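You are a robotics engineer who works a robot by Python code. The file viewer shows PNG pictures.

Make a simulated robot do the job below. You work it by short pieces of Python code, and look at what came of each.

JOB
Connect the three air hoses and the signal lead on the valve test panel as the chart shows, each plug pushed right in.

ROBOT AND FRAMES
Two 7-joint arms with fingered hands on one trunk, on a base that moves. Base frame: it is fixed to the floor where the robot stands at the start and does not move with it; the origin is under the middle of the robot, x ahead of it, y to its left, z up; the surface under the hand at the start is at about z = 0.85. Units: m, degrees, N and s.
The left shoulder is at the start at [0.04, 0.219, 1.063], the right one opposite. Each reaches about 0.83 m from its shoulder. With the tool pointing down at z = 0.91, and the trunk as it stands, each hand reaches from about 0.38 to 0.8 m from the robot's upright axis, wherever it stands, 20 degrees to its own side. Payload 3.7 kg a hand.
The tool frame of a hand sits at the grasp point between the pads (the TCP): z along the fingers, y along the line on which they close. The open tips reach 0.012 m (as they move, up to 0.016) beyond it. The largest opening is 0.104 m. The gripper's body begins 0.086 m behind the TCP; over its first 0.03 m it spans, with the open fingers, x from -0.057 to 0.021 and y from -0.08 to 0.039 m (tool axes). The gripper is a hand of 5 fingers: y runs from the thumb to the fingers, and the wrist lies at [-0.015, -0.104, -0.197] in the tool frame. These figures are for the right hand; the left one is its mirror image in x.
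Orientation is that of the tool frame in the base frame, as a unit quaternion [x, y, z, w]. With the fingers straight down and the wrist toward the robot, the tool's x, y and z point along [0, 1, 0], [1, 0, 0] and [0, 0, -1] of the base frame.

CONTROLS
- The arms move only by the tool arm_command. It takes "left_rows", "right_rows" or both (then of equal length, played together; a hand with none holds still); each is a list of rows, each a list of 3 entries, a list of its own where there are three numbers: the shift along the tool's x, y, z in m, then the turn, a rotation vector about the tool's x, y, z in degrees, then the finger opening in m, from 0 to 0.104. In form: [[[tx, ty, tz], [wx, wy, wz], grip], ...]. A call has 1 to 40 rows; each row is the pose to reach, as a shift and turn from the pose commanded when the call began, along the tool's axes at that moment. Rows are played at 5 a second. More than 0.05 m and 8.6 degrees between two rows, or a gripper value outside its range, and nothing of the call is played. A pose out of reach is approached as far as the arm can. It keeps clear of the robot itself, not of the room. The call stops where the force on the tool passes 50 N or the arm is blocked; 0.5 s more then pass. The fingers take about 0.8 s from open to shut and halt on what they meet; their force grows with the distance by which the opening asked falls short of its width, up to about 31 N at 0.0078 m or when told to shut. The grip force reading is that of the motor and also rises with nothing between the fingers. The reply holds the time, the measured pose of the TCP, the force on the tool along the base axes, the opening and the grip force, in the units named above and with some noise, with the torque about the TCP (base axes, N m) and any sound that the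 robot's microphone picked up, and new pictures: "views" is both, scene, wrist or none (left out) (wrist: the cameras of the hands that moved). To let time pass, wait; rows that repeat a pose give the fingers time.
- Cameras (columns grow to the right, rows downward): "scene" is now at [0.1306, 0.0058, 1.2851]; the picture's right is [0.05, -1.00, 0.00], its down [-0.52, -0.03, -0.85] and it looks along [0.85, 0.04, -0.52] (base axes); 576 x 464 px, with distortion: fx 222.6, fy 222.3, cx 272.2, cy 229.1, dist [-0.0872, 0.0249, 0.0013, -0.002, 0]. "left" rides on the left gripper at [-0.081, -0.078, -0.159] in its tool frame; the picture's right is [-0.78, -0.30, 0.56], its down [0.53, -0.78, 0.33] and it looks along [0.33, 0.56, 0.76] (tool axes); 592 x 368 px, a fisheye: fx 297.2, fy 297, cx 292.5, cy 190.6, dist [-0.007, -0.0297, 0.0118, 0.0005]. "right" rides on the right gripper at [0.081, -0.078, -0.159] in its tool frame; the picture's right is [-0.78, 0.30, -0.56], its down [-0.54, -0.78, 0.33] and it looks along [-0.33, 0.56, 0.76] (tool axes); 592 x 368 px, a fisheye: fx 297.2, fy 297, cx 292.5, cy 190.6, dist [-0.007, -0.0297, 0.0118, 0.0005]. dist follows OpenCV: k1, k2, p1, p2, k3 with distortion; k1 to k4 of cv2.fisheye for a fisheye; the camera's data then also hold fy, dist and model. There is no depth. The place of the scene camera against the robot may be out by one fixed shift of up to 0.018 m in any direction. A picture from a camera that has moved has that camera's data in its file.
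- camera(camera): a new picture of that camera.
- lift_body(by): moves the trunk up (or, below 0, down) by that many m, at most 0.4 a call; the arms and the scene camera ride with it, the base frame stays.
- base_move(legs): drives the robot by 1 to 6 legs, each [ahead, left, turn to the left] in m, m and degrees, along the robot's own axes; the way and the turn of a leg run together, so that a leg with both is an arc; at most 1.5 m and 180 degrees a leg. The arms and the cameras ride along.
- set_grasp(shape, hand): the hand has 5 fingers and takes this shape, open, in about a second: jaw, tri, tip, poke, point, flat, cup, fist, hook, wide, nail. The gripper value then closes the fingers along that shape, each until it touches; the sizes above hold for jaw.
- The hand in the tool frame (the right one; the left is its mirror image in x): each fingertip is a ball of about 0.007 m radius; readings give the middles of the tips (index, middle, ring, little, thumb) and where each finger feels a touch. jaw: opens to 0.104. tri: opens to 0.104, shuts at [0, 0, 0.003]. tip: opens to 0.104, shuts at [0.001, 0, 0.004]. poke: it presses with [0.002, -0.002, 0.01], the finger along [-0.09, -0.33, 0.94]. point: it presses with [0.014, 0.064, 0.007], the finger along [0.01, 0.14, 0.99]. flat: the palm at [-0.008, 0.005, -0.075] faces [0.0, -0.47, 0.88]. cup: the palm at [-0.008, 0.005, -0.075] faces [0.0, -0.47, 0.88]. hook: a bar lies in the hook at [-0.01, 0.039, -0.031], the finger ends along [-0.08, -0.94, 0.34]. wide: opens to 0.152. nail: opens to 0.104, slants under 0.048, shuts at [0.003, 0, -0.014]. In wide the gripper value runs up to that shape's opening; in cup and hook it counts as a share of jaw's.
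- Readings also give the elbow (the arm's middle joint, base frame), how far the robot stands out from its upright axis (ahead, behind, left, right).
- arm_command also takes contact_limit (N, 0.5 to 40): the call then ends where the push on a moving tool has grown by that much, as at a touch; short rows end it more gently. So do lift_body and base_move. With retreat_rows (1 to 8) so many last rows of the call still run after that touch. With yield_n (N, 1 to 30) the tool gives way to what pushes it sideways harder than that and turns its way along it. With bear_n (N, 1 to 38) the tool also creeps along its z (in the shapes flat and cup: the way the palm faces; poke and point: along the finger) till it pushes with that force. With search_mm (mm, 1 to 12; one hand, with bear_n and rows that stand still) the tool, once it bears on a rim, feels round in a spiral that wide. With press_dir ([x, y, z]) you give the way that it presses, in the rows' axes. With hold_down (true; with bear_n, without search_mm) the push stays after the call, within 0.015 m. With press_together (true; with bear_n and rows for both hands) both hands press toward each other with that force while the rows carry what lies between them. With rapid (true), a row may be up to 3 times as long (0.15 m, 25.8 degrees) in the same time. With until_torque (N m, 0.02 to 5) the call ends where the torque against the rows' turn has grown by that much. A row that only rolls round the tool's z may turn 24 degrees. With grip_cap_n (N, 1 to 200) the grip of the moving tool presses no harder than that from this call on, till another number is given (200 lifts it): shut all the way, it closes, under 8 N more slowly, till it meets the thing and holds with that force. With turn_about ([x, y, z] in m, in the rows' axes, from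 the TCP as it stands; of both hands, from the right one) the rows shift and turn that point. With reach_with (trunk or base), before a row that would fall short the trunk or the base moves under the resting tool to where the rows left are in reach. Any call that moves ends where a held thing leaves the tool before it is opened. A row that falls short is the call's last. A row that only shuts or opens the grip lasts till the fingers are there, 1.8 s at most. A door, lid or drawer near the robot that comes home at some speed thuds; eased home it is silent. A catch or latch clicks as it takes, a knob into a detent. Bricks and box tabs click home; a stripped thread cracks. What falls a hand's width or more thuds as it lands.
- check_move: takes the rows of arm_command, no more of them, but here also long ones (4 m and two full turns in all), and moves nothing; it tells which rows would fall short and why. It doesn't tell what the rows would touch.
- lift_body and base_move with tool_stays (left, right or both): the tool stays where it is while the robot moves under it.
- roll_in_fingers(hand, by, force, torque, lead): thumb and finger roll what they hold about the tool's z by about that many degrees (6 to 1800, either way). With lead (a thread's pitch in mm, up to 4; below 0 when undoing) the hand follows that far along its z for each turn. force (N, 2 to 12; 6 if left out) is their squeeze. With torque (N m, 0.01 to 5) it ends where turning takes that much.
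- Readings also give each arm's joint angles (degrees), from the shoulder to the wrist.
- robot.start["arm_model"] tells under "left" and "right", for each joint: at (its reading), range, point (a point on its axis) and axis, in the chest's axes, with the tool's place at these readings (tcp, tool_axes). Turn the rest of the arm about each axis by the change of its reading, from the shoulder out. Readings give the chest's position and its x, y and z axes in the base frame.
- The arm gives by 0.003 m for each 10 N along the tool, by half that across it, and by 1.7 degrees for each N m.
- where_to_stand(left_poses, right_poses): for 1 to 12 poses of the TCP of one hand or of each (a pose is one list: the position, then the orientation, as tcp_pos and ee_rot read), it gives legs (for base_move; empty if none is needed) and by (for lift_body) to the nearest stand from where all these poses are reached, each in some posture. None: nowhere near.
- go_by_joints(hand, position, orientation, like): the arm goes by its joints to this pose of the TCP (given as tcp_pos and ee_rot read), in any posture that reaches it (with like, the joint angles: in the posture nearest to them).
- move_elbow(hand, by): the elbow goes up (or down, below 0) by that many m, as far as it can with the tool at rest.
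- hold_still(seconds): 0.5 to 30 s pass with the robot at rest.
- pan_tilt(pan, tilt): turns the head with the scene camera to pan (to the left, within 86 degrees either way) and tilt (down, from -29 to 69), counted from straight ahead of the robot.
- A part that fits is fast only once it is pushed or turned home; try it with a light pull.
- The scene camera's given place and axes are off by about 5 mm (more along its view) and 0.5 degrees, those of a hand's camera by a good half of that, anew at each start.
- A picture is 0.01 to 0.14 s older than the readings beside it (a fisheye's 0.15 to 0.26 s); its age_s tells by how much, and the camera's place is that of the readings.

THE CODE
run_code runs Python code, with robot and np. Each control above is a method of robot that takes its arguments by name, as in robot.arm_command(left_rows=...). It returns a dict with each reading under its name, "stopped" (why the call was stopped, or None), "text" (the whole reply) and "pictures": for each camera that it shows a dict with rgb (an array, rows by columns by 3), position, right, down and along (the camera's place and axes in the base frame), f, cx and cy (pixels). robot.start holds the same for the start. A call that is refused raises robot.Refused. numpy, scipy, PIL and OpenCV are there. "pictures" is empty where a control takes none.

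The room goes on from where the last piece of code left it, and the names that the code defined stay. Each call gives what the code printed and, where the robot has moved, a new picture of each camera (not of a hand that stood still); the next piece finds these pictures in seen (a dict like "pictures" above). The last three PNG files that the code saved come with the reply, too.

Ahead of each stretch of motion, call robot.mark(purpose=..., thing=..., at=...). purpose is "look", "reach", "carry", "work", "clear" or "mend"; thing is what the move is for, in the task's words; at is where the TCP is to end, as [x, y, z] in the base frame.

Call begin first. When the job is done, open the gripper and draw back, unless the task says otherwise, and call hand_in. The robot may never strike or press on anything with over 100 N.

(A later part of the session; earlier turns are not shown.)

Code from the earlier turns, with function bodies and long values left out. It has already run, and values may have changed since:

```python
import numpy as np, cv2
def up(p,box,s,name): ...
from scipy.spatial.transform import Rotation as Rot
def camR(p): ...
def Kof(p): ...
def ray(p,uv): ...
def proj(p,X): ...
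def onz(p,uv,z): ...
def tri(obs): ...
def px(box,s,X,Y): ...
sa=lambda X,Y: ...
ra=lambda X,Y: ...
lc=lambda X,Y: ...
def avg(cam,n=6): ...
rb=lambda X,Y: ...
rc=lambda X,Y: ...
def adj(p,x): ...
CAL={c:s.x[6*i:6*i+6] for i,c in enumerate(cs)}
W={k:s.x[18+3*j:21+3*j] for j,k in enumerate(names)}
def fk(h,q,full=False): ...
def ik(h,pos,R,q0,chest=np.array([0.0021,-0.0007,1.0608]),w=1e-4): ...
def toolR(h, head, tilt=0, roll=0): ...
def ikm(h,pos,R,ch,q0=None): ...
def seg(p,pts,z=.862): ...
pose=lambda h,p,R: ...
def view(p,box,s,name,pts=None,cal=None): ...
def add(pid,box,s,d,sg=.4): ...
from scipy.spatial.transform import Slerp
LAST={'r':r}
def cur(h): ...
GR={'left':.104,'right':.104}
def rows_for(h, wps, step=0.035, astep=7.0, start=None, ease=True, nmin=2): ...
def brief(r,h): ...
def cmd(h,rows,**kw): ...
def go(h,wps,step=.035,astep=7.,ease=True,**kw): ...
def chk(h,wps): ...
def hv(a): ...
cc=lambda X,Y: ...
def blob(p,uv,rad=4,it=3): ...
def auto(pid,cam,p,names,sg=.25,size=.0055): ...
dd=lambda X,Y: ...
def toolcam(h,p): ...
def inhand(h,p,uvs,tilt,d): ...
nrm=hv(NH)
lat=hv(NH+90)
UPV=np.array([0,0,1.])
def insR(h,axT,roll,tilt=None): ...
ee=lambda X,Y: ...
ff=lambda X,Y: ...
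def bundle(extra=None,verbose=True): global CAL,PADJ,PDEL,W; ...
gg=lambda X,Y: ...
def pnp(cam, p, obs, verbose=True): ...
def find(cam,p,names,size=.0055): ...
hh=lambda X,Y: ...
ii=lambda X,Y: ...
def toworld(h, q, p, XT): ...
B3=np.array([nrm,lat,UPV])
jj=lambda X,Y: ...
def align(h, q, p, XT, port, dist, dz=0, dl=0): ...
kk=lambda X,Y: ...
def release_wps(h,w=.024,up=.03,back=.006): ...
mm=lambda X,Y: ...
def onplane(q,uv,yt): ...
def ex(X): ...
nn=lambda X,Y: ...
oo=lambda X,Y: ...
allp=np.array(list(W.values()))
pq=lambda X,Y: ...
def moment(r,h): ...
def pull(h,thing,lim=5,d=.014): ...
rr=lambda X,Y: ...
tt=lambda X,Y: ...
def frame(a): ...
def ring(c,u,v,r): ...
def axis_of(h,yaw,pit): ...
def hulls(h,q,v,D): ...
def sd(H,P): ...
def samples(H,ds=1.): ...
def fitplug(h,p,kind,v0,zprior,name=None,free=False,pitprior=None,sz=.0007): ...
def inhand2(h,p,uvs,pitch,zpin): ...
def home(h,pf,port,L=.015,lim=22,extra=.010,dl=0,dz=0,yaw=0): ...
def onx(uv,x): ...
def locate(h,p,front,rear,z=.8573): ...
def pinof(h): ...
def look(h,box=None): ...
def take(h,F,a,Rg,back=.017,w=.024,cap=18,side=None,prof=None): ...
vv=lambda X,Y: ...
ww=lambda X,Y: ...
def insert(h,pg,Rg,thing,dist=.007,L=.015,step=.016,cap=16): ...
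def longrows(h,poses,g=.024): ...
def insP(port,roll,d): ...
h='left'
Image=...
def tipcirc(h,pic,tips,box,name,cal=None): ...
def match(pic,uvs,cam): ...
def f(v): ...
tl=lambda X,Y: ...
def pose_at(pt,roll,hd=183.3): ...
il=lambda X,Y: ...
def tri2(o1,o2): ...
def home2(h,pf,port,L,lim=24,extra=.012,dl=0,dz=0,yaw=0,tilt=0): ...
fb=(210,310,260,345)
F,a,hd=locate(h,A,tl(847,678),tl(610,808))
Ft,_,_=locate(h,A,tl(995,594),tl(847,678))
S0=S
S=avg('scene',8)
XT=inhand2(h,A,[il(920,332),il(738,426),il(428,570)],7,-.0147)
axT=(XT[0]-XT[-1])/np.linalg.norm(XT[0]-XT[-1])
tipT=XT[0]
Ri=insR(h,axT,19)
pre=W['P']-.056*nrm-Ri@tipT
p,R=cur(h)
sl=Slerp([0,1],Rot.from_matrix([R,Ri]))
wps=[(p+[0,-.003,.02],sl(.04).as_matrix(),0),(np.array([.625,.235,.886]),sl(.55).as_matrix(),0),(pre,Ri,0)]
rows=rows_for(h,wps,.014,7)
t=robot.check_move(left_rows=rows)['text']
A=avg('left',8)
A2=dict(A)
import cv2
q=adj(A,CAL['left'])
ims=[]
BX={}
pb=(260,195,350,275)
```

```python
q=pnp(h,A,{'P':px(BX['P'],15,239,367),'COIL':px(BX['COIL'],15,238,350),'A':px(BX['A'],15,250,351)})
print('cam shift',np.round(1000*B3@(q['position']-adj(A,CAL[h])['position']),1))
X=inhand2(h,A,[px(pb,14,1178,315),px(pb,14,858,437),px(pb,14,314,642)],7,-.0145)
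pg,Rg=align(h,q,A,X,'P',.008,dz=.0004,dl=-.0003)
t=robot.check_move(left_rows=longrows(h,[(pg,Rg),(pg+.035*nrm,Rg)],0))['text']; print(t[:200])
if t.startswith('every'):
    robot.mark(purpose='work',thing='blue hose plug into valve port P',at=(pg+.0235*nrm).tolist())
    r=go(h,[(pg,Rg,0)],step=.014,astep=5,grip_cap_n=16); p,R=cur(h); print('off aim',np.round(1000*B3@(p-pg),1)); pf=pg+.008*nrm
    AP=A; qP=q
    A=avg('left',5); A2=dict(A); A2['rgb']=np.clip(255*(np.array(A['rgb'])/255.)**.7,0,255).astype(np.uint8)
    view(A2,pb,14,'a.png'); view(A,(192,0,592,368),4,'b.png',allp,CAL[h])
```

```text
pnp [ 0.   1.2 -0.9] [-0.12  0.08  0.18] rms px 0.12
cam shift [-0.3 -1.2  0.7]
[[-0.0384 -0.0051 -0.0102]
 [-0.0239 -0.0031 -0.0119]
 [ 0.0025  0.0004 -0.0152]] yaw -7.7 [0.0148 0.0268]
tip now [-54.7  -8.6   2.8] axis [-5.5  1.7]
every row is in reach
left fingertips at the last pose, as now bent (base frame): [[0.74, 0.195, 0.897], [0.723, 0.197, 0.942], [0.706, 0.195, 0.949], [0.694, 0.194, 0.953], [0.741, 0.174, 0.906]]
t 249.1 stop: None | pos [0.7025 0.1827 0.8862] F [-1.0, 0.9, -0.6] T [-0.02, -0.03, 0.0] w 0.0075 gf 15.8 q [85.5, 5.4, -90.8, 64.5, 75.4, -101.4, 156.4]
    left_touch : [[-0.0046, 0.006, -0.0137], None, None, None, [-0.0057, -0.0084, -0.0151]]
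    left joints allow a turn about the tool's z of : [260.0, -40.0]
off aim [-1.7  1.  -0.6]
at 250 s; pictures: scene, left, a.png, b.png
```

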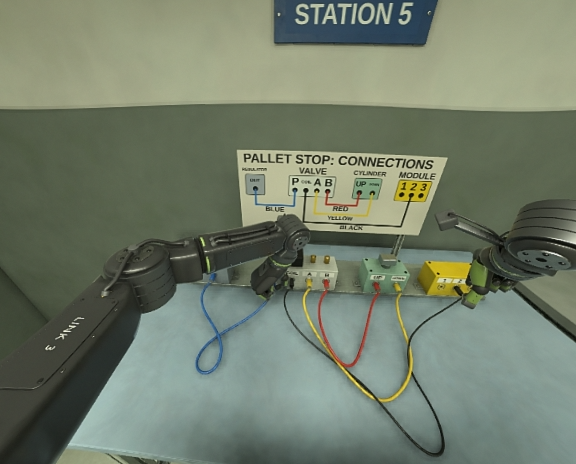

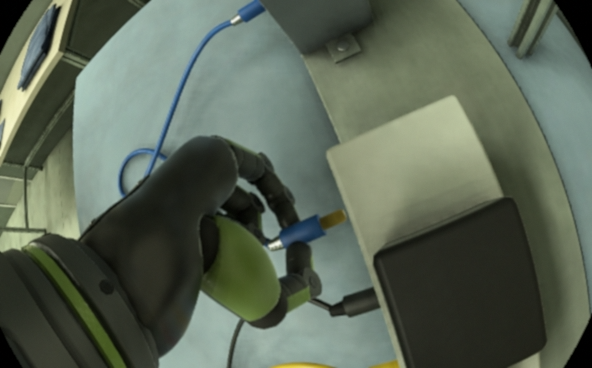

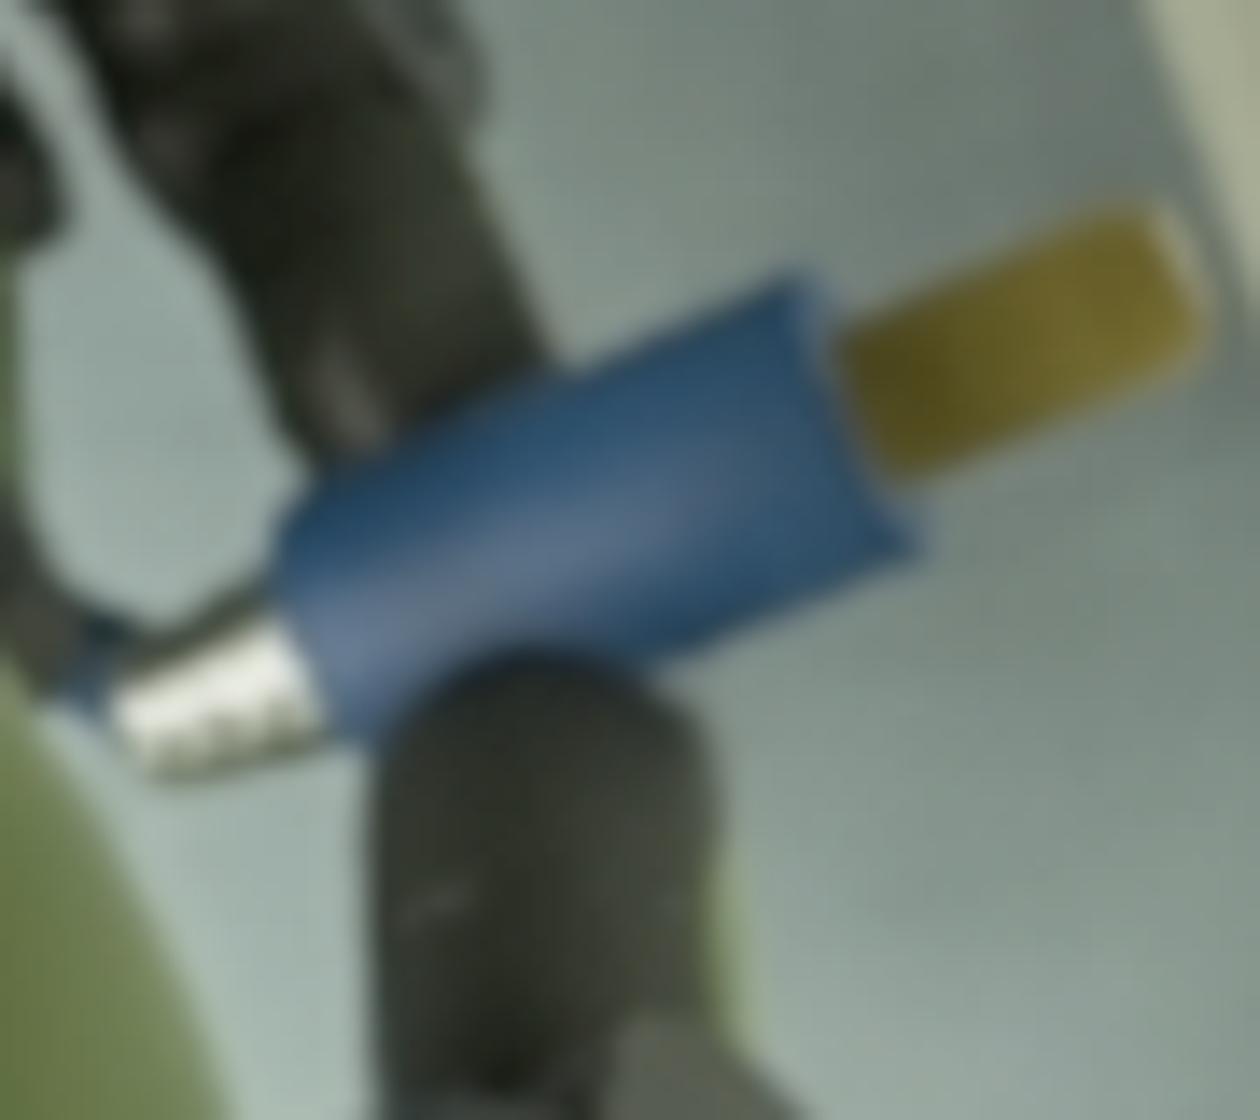

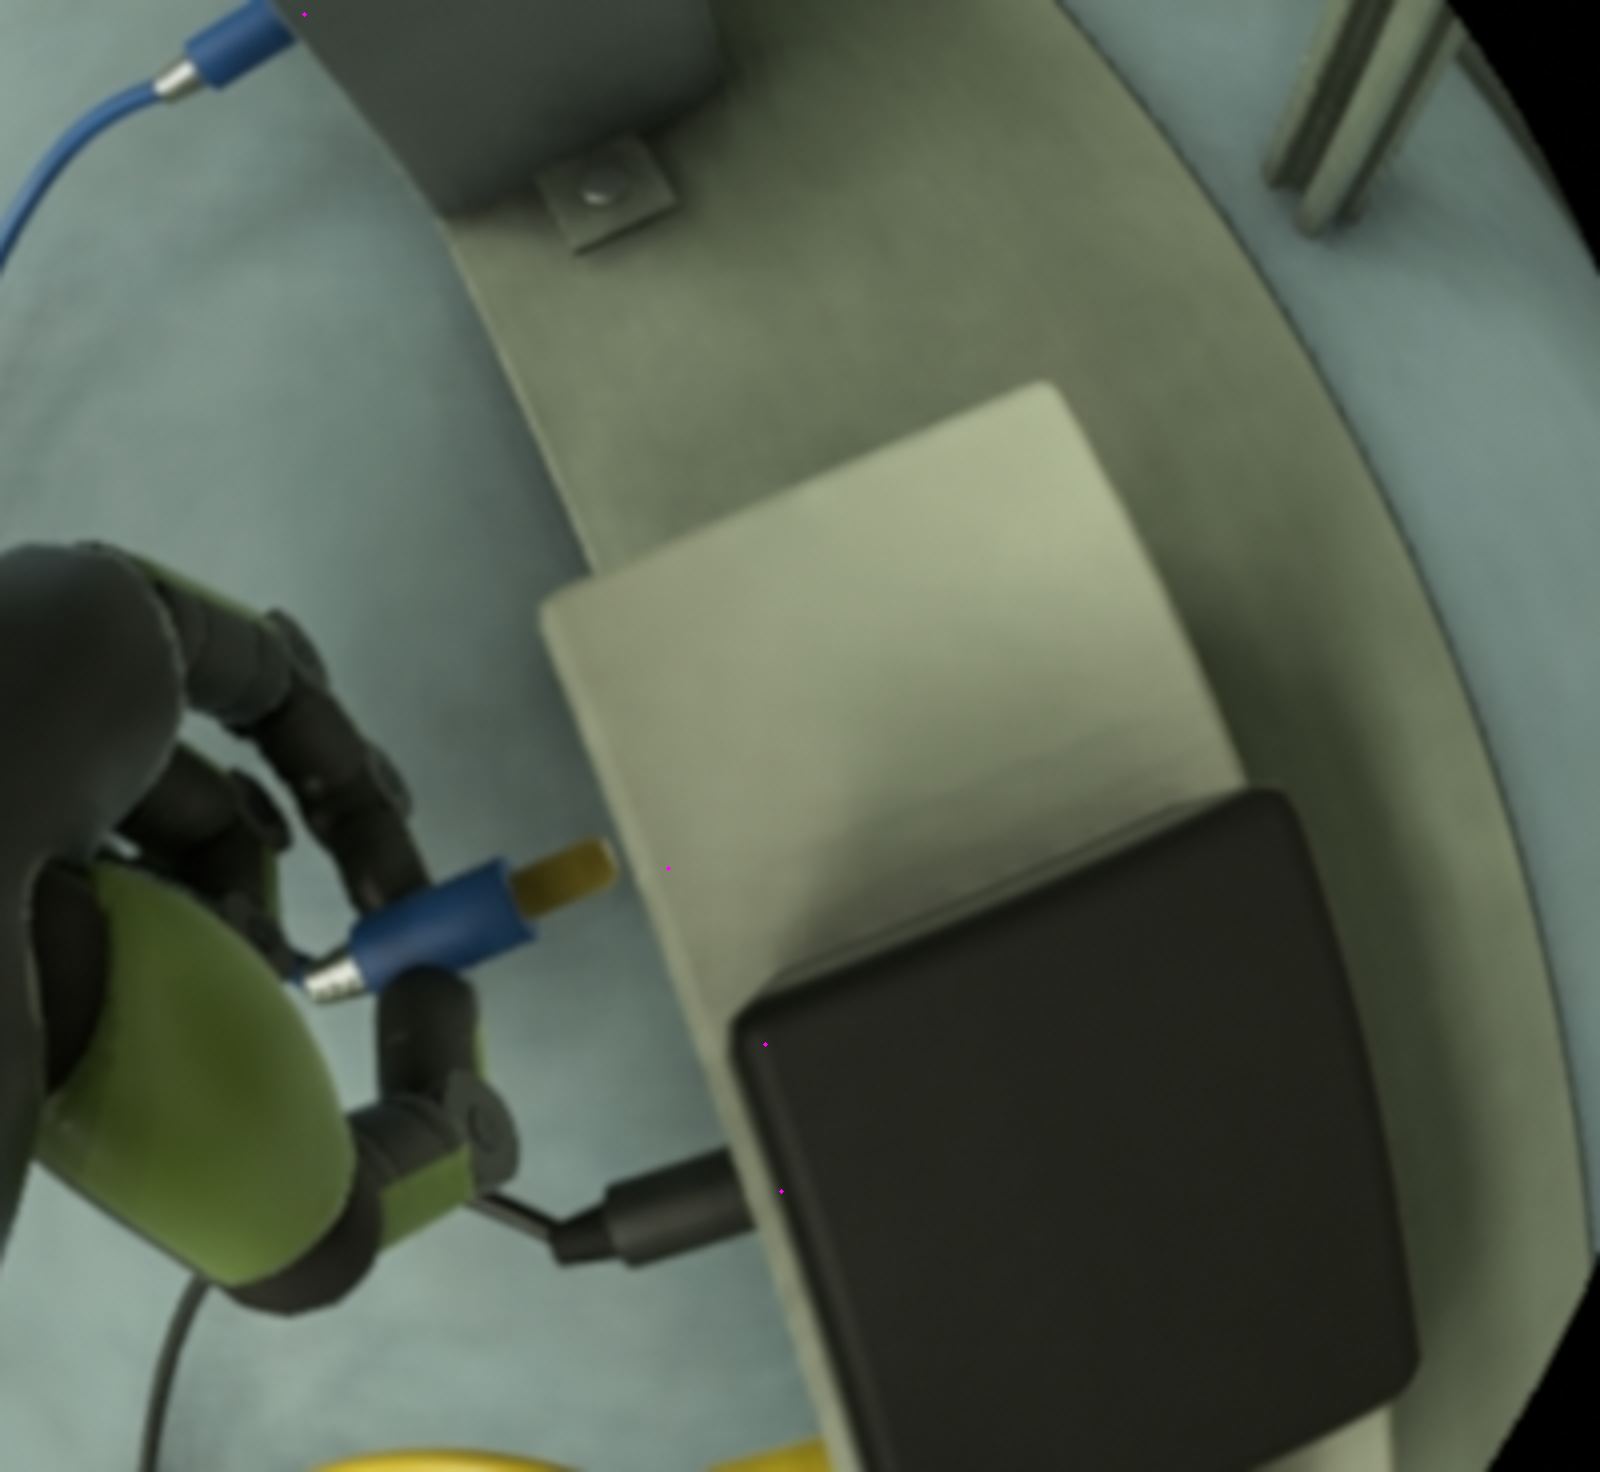

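```python
gb=(192,0,592,368); gl=lambda X_,Y_:px(gb,4,X_,Y_)
zt=W['vTR'][2]; print(zt,W['co1'])
feat={'vFL':((828,377),(543,607),zt),'vBL':((1213,172),(1045,381),zt),'brk':((695,148),(578,252),.866),'scr':((706,94),(602,187),.868),'kr':((859,1064),(559,1246),.901)}
for k,(u0,u1,z) in feat.items(): W[k]=onz(qP,gl(*u0),z)
A=robot.camera(camera=h)['pictures'][h]
q=pnp(h,A,{k:gl(*v[1]) for k,v in feat.items()}); print('cam shift',np.round(1000*B3@(q['position']-adj(A,CAL[h])['position']),1))
print((proj(q,np.array([W[k] for k in feat]))-np.array([gl(*v[1]) for v in feat.values()])).round(1))
A2=dict(A); A2['rgb']=np.clip(255*(np.array(A['rgb'])/255.)**.7,0,255).astype(np.uint8); view(A2,pb,14,'a.png')
X=inhand2(h,A,[px(pb,14,1185,268),px(pb,14,868,408),px(pb,14,335,637)],7,-.0145)
pg2,Rg2=align(h,q,A,X,'P',.008,dz=.0004,dl=-.0003); print(np.round(1000*B3@(pg2-cur(h)[0]),1))
```

```text
0.9391975693940902 [0.7545 0.1069 0.9761]
pnp [0.6 3.  0.9] [ 0.02  0.3  -0.03] rms px 0.55
cam shift [-0.9 -2.7 -1.4]
[[-0.6  0.7]
 [ 0.6 -0.2]
 [ 0.6 -0.3]
 [-0.4  0.9]
 [ 0.1 -0.7]]
[[-0.0395 -0.0034 -0.01  ]
 [-0.0247 -0.0021 -0.0118]
 [ 0.0015  0.0002 -0.015 ]] yaw -4.9 [0.0149 0.0265]
tip now [-8.1  2.  -2.2] axis [ 2.8 -1. ]
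[ 0.2 -0.4  2. ]
at 250 s; pictures: a.png
```

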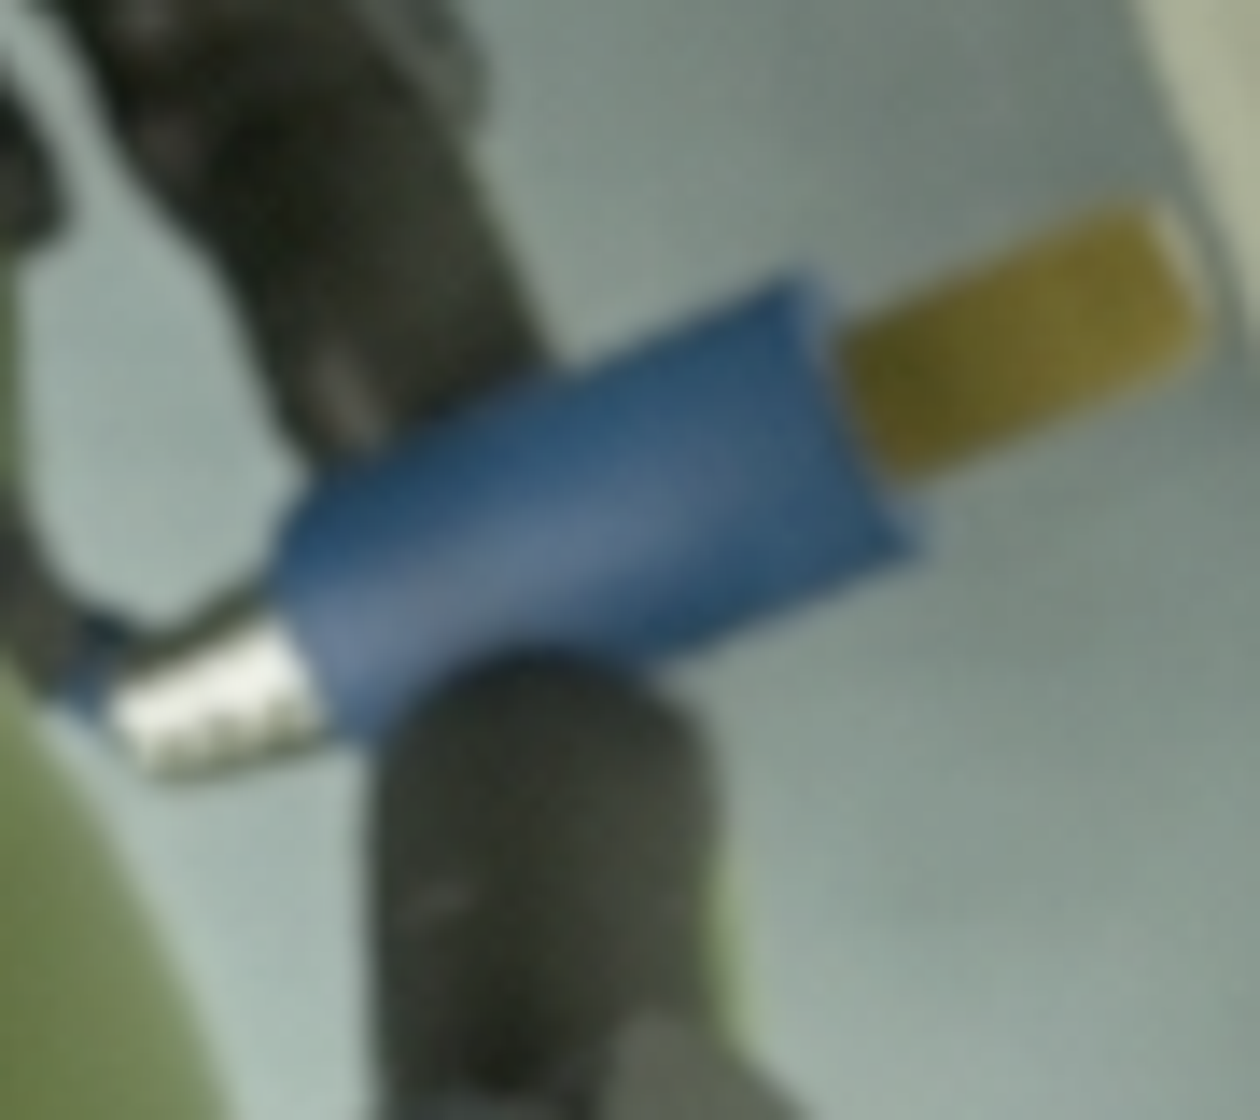

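```python
pg2,Rg2=align(h,q,A,X,'P',.004,dz=-.0001,dl=-.0002); pf=pg2+.004*nrm
r=go(h,[(pg2,Rg2,0),(pg2+.0215*nrm,Rg2,0)],step=.0035,astep=1.5,ease=False,contact_limit=4,views='wrist')
d=B3@(np.array(r[h+'_tcp_pos'])-pf); print('depth',np.round(1000*d,1))
view(r['pictures'][h],(230,150,410,340),6,'a.png')
```

```text
tip now [-8.1  2.  -2.2] axis [ 2.8 -1. ]
t 251.7 stop: stopped in row 8 (left hand): the force on the tool changed by as much as was asked; the commanded pose now lies on the row's line, as far along as the tool got | pos [0.7164 0.1808 0.8883] F [-1.2, 0.5, -1.4] T [-0.01, -0.02, 0.0] w 0.0071 gf 16.4 q [85.8, 4.0, -90.9, 60.7, 74.0, -100.2, 151.3]
    left_touch : [[-0.0046, 0.0056, -0.0142], None, None, None, [-0.0048, -0.0076, -0.0148]]
    left joints allow a turn about the tool's z of : [240.0, -40.0]
    stopped in row 8 (left hand) : the force on the tool changed by as much as was asked; the commanded pose now lies on the row's line, as far along as the tool got
depth [ 5.8 -0.9  0.6]
at 252 s; pictures: scene, left, a.png
```

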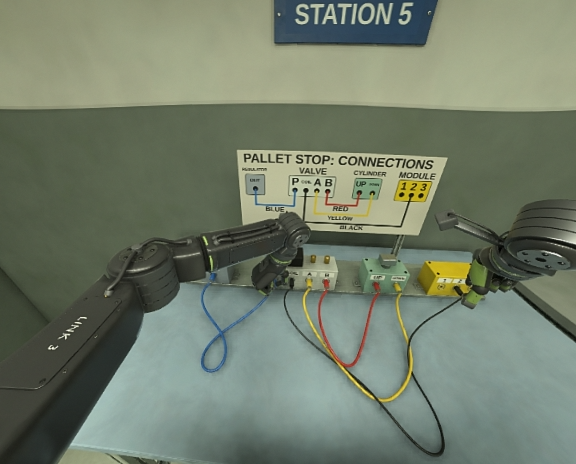

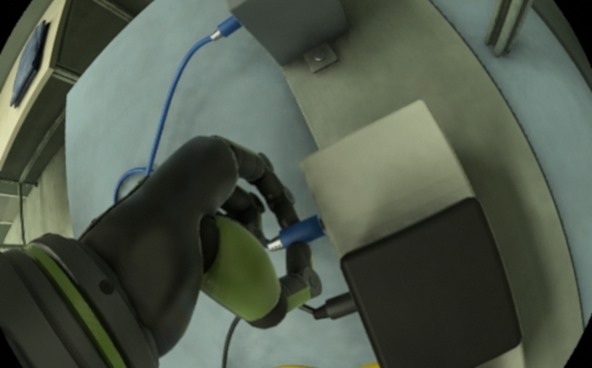

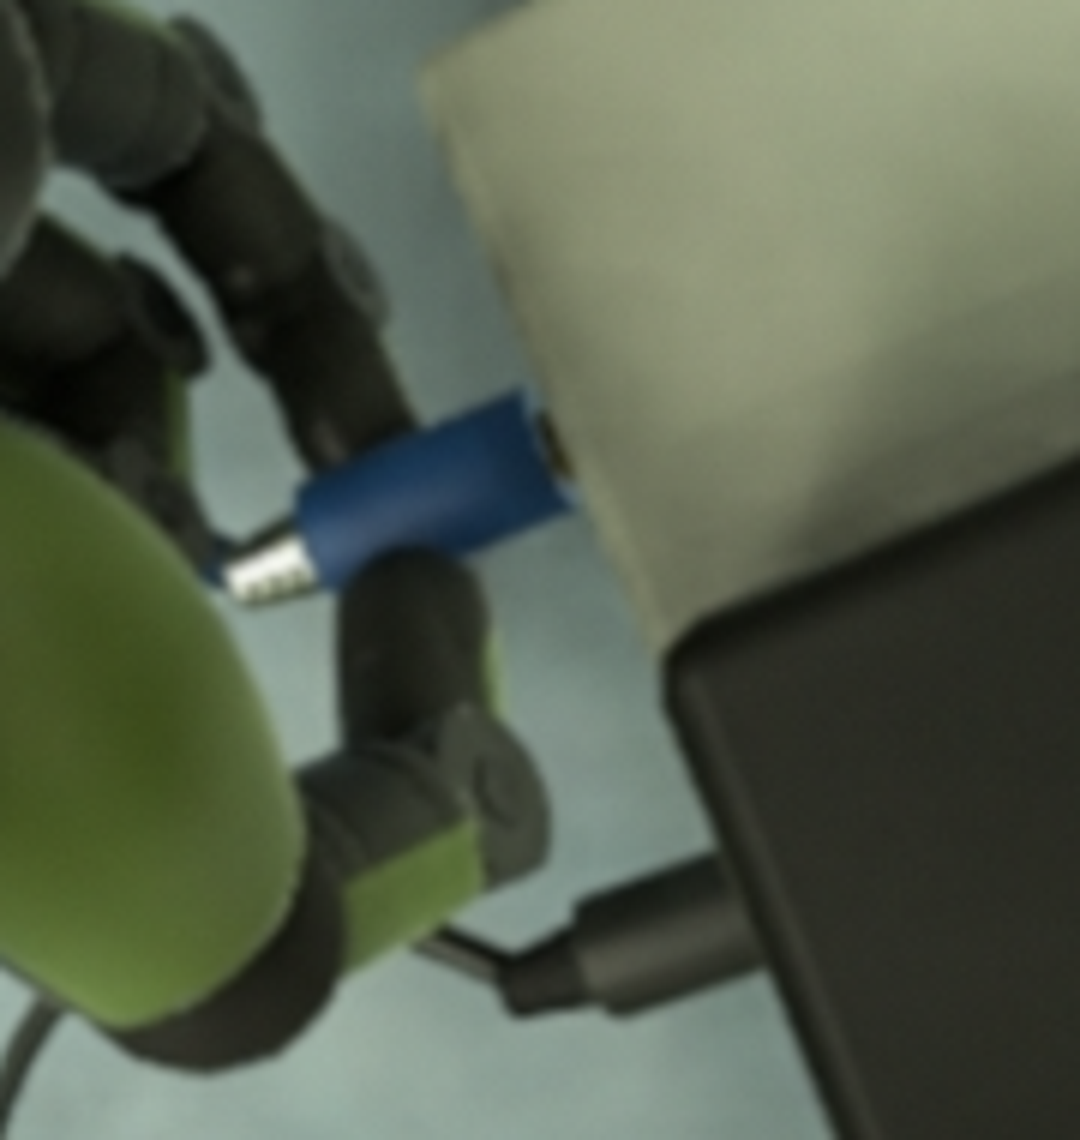

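```python
A=avg('left',3); view(A,gb,4,'a.png',np.array([W[k] for k in feat]),CAL[h]+0)
q=adj(A,CAL[h]); print(((proj(q,np.array([W[k] for k in feat]))-np.array(gb[:2])+.5)*4).round())
q=pnp(h,A,{'vFL':np.array([300.2,162.6]),'vBL':np.array([421,100.2]),'scr':np.array([320.3,57.3]),'kr':np.array([313.6,314])})
print(np.round(1000*(toworld(h,q,A,X)-W['P'])@B3.T,1))
```

```text
[[ 430.  668.]
 [ 915.  419.]
 [ 489.  303.]
 [ 507.  243.]
 [ 492. 1269.]]
pnp [0.4 1.7 0.5] [-0.15 -0.22 -0.42] rms px 0.42
[[  6.    0.2   0.5]
 [ -8.9   0.1   0.5]
 [-35.4  -0.1   0.6]]
at 252 s; pictures: a.png
```

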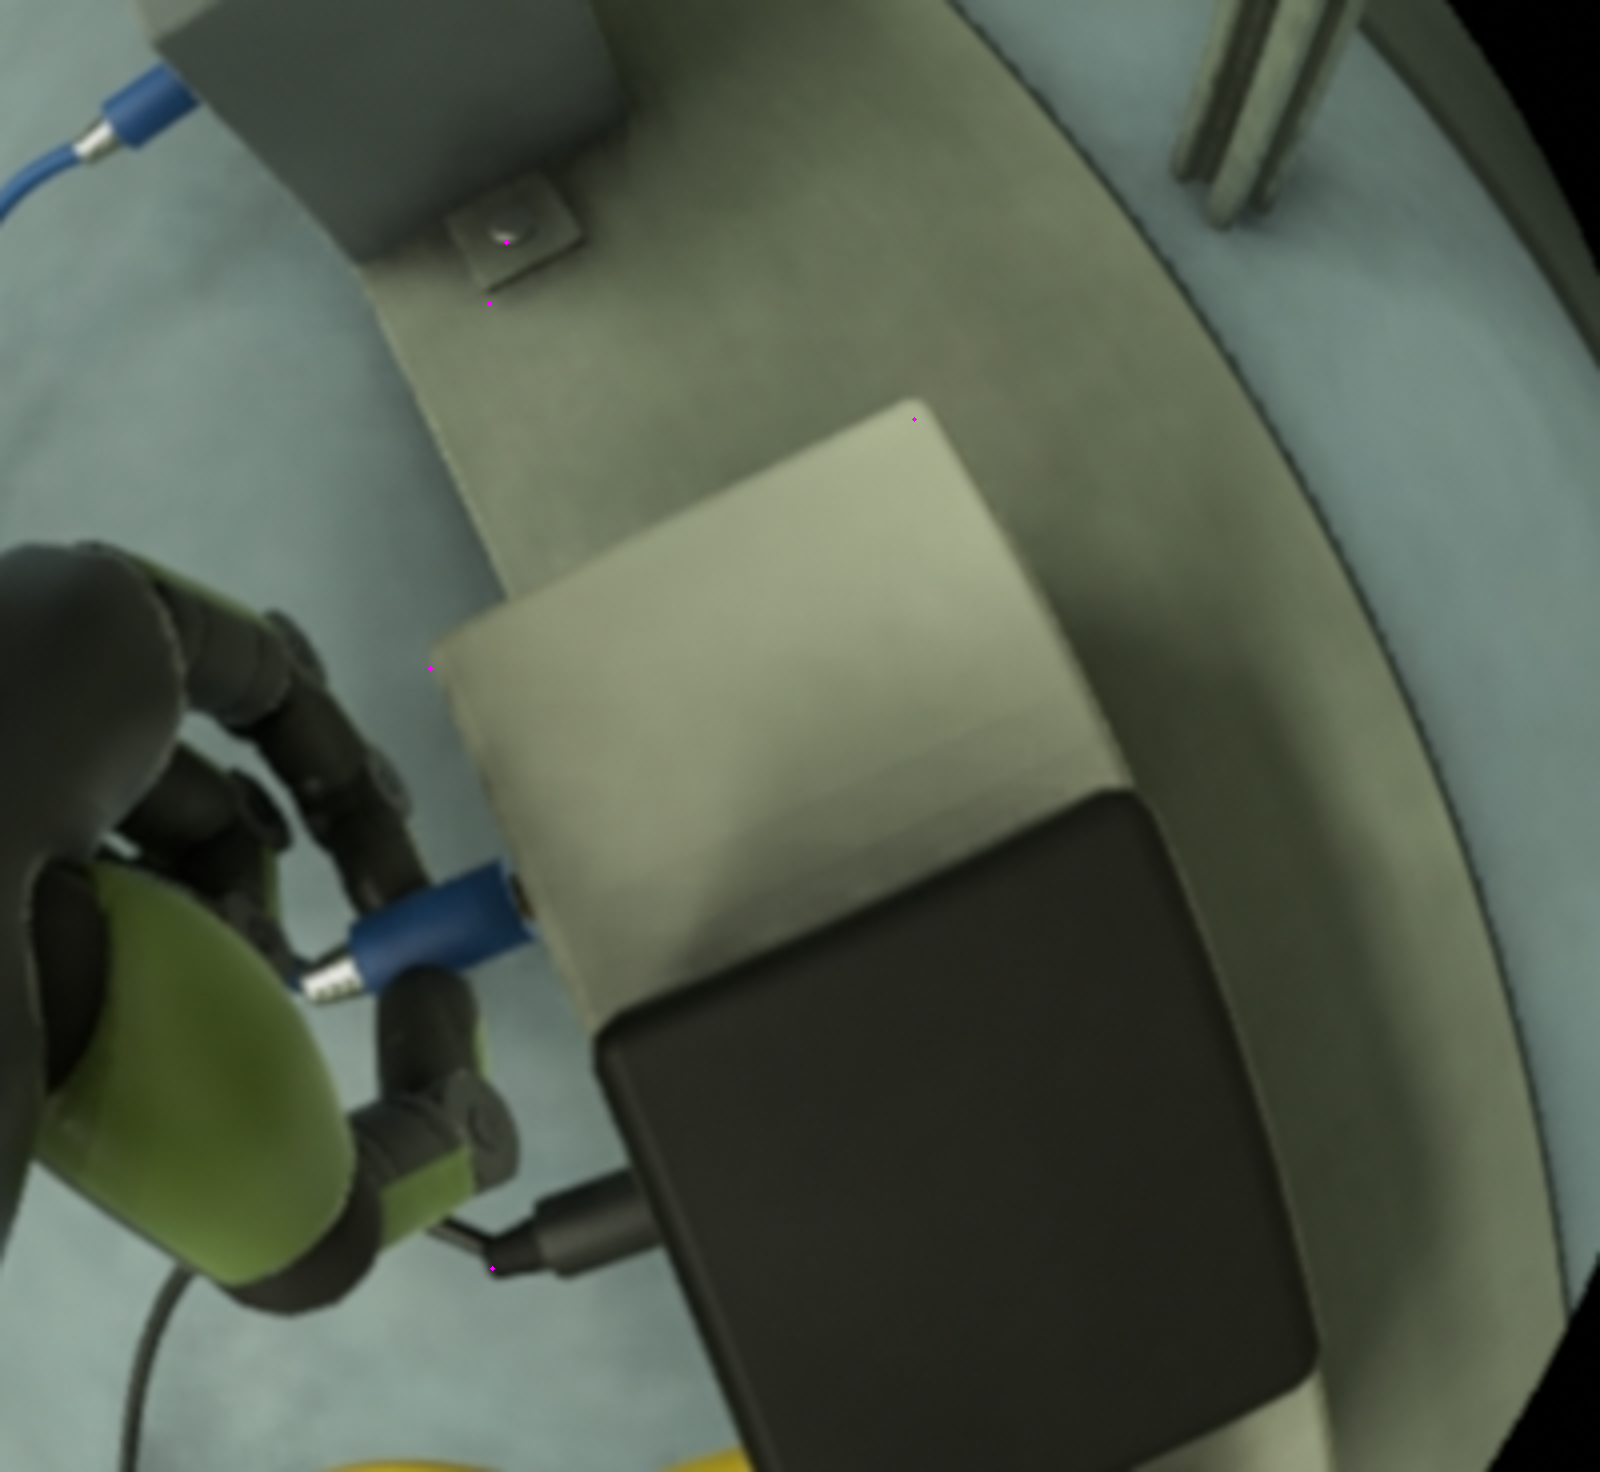

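```python
r=home2(h,pf,'P',L=.0155,lim=23,extra=.013,dl=.0003,dz=-.0005,yaw=1.0,tilt=0)
print(r[h+'_fingertips'])
view(r['pictures'][h],(230,150,410,340),6,'a.png')
```

```text
t 253.4 stop: None | pos [0.7333 0.1802 0.8857] F [-18.3, 2.9, -1.4] T [-0.06, -0.26, 0.16] w 0.0066 gf 31.4 q [85.5, 0.7, -90.7, 52.1, 73.5, -99.0, 147.2]
    left_touch : [[-0.0036, 0.007, -0.014], None, None, None, [0.0, -0.0069, -0.0158]]
    left joints allow a turn about the tool's z of : [220.0, -20.0]
    heard : snap
depth [22.7 -0.7 -2. ] M [-0.0128 -0.0011  0.0811] pinch [-0.0143  0.0012 -0.001 ]
[[-0.0028, 0.01, -0.0127], [0.0079, -0.0016, -0.0586], [0.0253, -0.0038, -0.0661], [0.0362, -0.0051, -0.0697], [0.0004, -0.0102, -0.0164]]
at 253 s; pictures: scene, left, a.png
```

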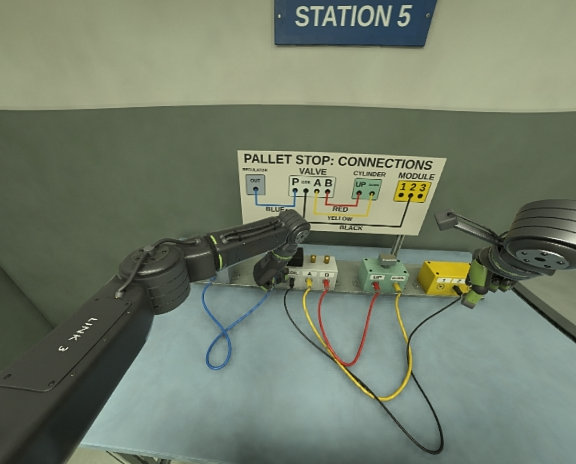

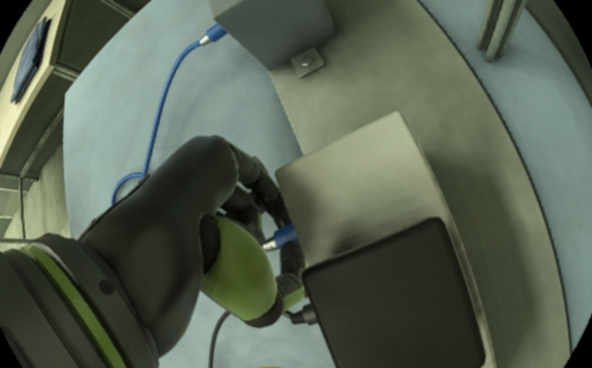

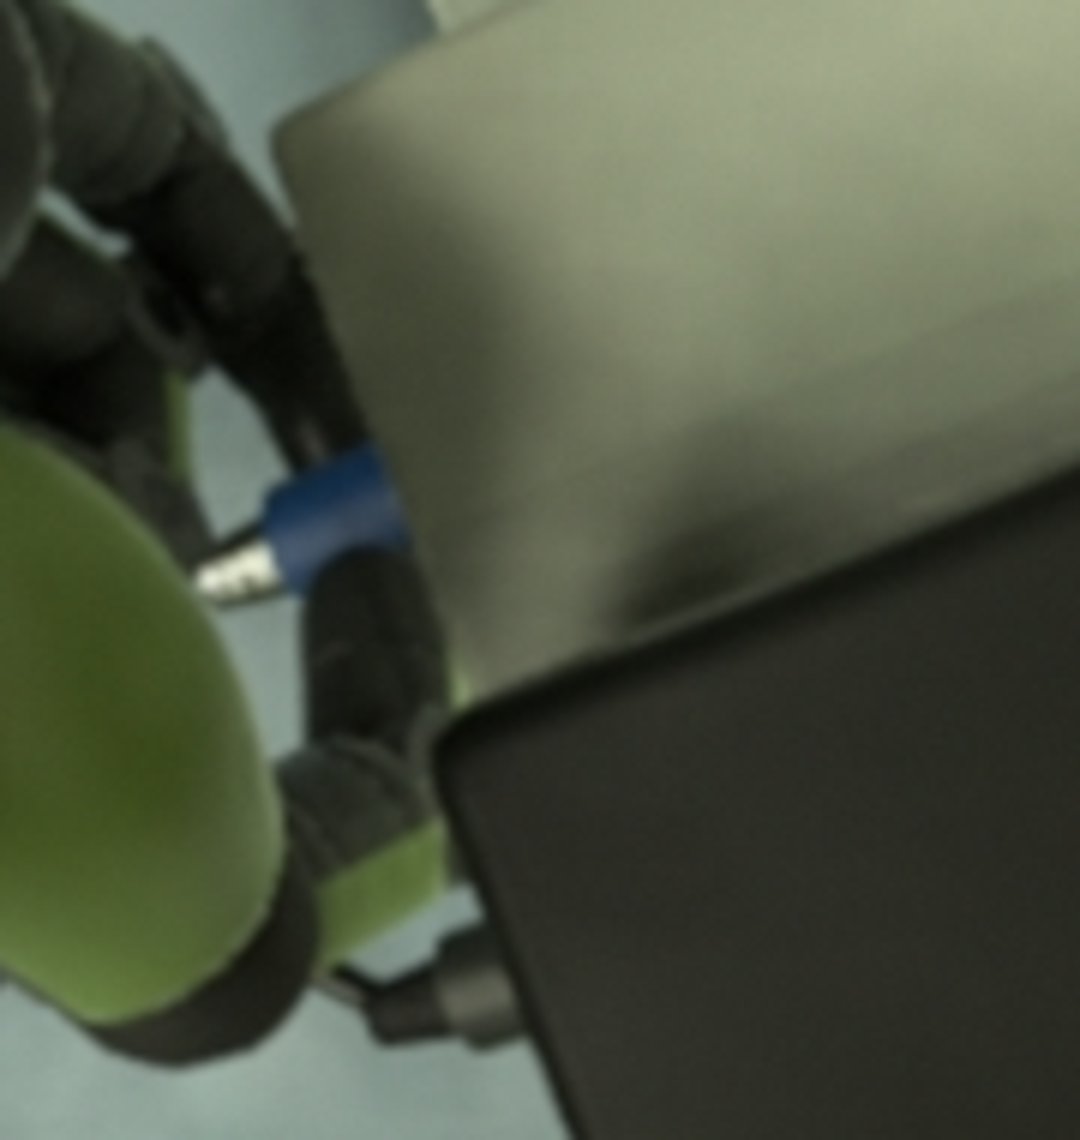

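```python
r=pull(h,'blue hose plug in valve port P',d=.018,lim=5)
print(r[h+'_fingertips'])
view(r['pictures'][h],(230,150,410,340),6,'a.png')
```

```text
t 255.4 stop: stopped in row 8 (left hand): the force on the tool changed by as much as was asked; the commanded pose now lies on the row's line, as far along as the tool got | pos [0.7313 0.1812 0.8866] F [2.4, -0.8, -0.8] T [0.03, 0.03, -0.03] w 0.0064 gf 31.1 q [85.4, 2.1, -90.2, 55.6, 73.0, -99.5, 149.2]
    left_touch : [[-0.0031, 0.0072, -0.014], None, None, None, [-0.002, -0.0068, -0.015]]
    left joints allow a turn about the tool's z of : [230.0, -30.0]
    stopped in row 8 (left hand) : the force on the tool changed by as much as was asked; the commanded pose now lies on the row's line, as far along as the tool got
moved [-2.   0.9  0.9]
[[-0.0039, 0.0101, -0.0133], [0.0079, -0.0016, -0.0586], [0.0253, -0.0038, -0.0661], [0.0362, -0.0051, -0.0697], [-0.0012, -0.011, -0.016]]
at 255 s; pictures: scene, a.png
```

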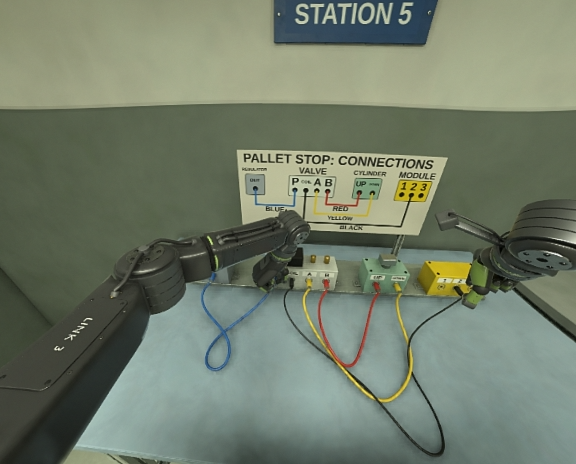

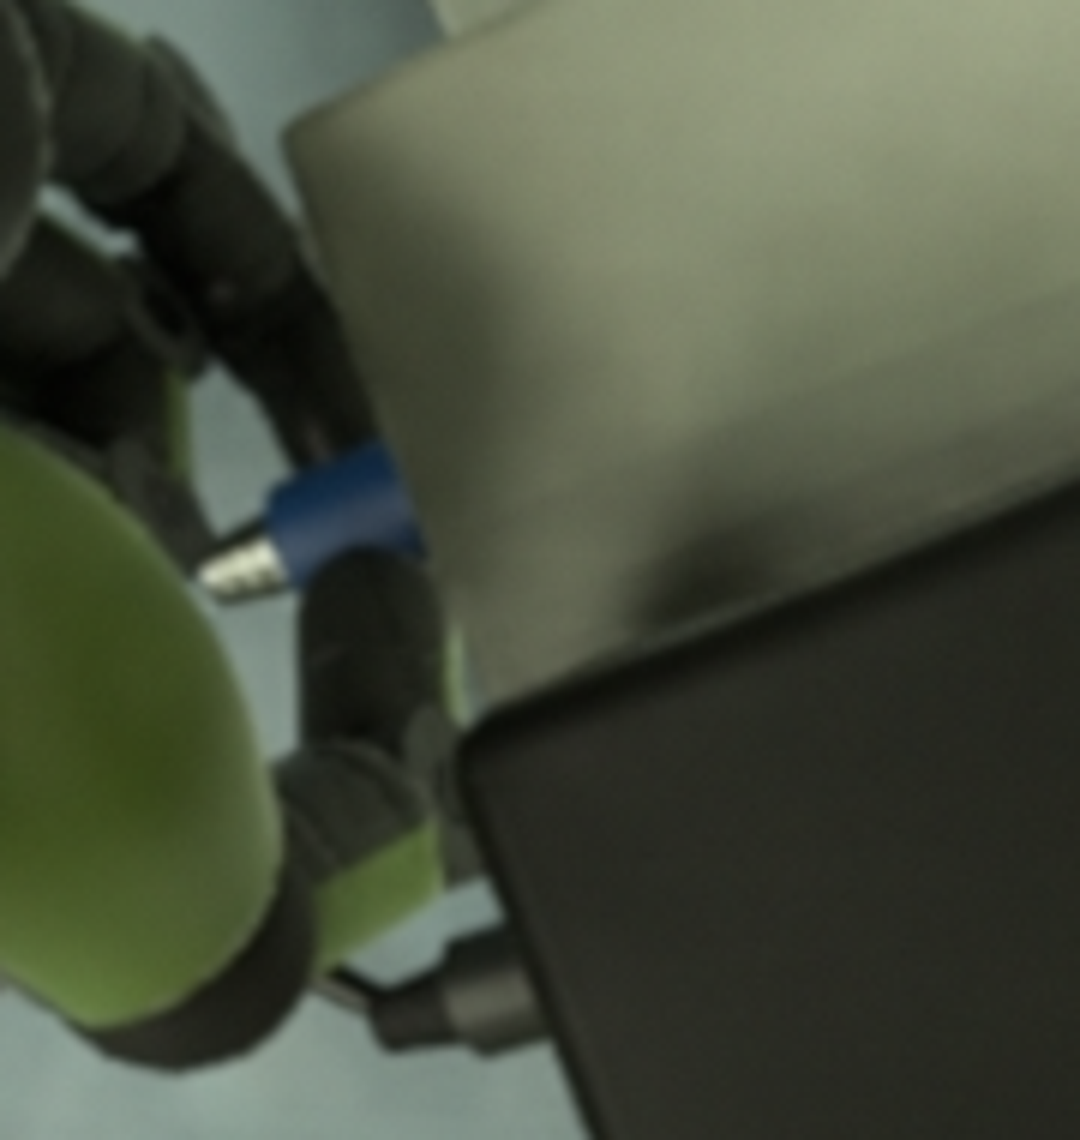

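```python
w1,w2=release_wps(h,w=.022,up=.03,back=.014)
w1=[(w1[0][0]-.003*nrm,w1[0][1],.022)]
park=np.array([.60,.36,1.03]); Rp=toolR(h,-50,0,0)
robot.mark(purpose='clear',thing='blue hose plug in valve port P',at=park.tolist())
r=go(h,w1,ease=False,grip_cap_n=16)
if not r['stopped'] and r[h+'_grip_width']>.017 and np.linalg.norm(r[h+'_contact_force'])<2.5:
    rows=rows_for(h,[w2,(w2[0]+[-.035,.03,.05],toolR(h,-8,5,-12),.04),(park,Rp,.104)],.028,6)
    rr=[[[0,0,0],[0,0,0],round(float(g),4)] for g in np.linspace(.045,.104,len(rows))]
    t=robot.check_move(left_rows=rows)['text']; print(len(rows),t[:200])
    if t.startswith('every'):
        r=robot.arm_command(left_rows=rows,right_rows=rr); LAST['r']=r; GR['left']=GR['right']=.104; brief(r,'left'); brief(r,'right')
        S=avg('scene',6); AL=avg('left',4); AR=avg('right',4)
        view(S,(180,140,490,330),5,'a.png'); view(AL,(192,0,592,260),4,'b.png'); view(AR,(0,30,350,200),4,'c.png')
```

```text
t 256.9 stop: None | pos [0.7284 0.1806 0.8865] F [-0.4, -0.3, 0.0] T [-0.01, -0.01, -0.01] w 0.0242 gf 0.1 q [85.4, 2.2, -90.2, 56.0, 73.0, -99.6, 149.6]
    left joints allow a turn about the tool's z of : [230.0, -30.0]
13 every row is in reach
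left fingertips at the last pose, as now bent (base frame): [[0.616, 0.371, 1.045], [0.592, 0.364, 1.079], [0.579, 0.375, 1.088], [0.571, 0.384, 1.095], [0.587, 0.347, 1.046]]
t 260.0 stop: None | pos [0.6003 0.3604 1.0283] F [0.2, 0.9, -0.1] T [0.01, 0.02, -0.01] w 0.0922 gf 0.1 q [119.3, 42.6, -107.7, 120.8, 76.3, -97.0, 114.1]
    left joints allow a turn about the tool's z of : [260.0, -90.0]
    right joints allow a turn about the tool's z of : [100.0, -230.0]
t 260.0 stop: None | pos [ 0.5676 -0.1998  1.0397] F [0.6, -0.1, -0.3] T [0.0, 0.0, 0.03] w 0.1039 gf 0.0 q [120.0, 74.1, -104.2, 125.7, 67.8, -96.7, 86.9]
    left joints allow a turn about the tool's z of : [260.0, -90.0]
    right joints allow a turn about the tool's z of : [100.0, -230.0]
at 262 s; pictures: scene, right, left, a.png, b.png, c.png
```

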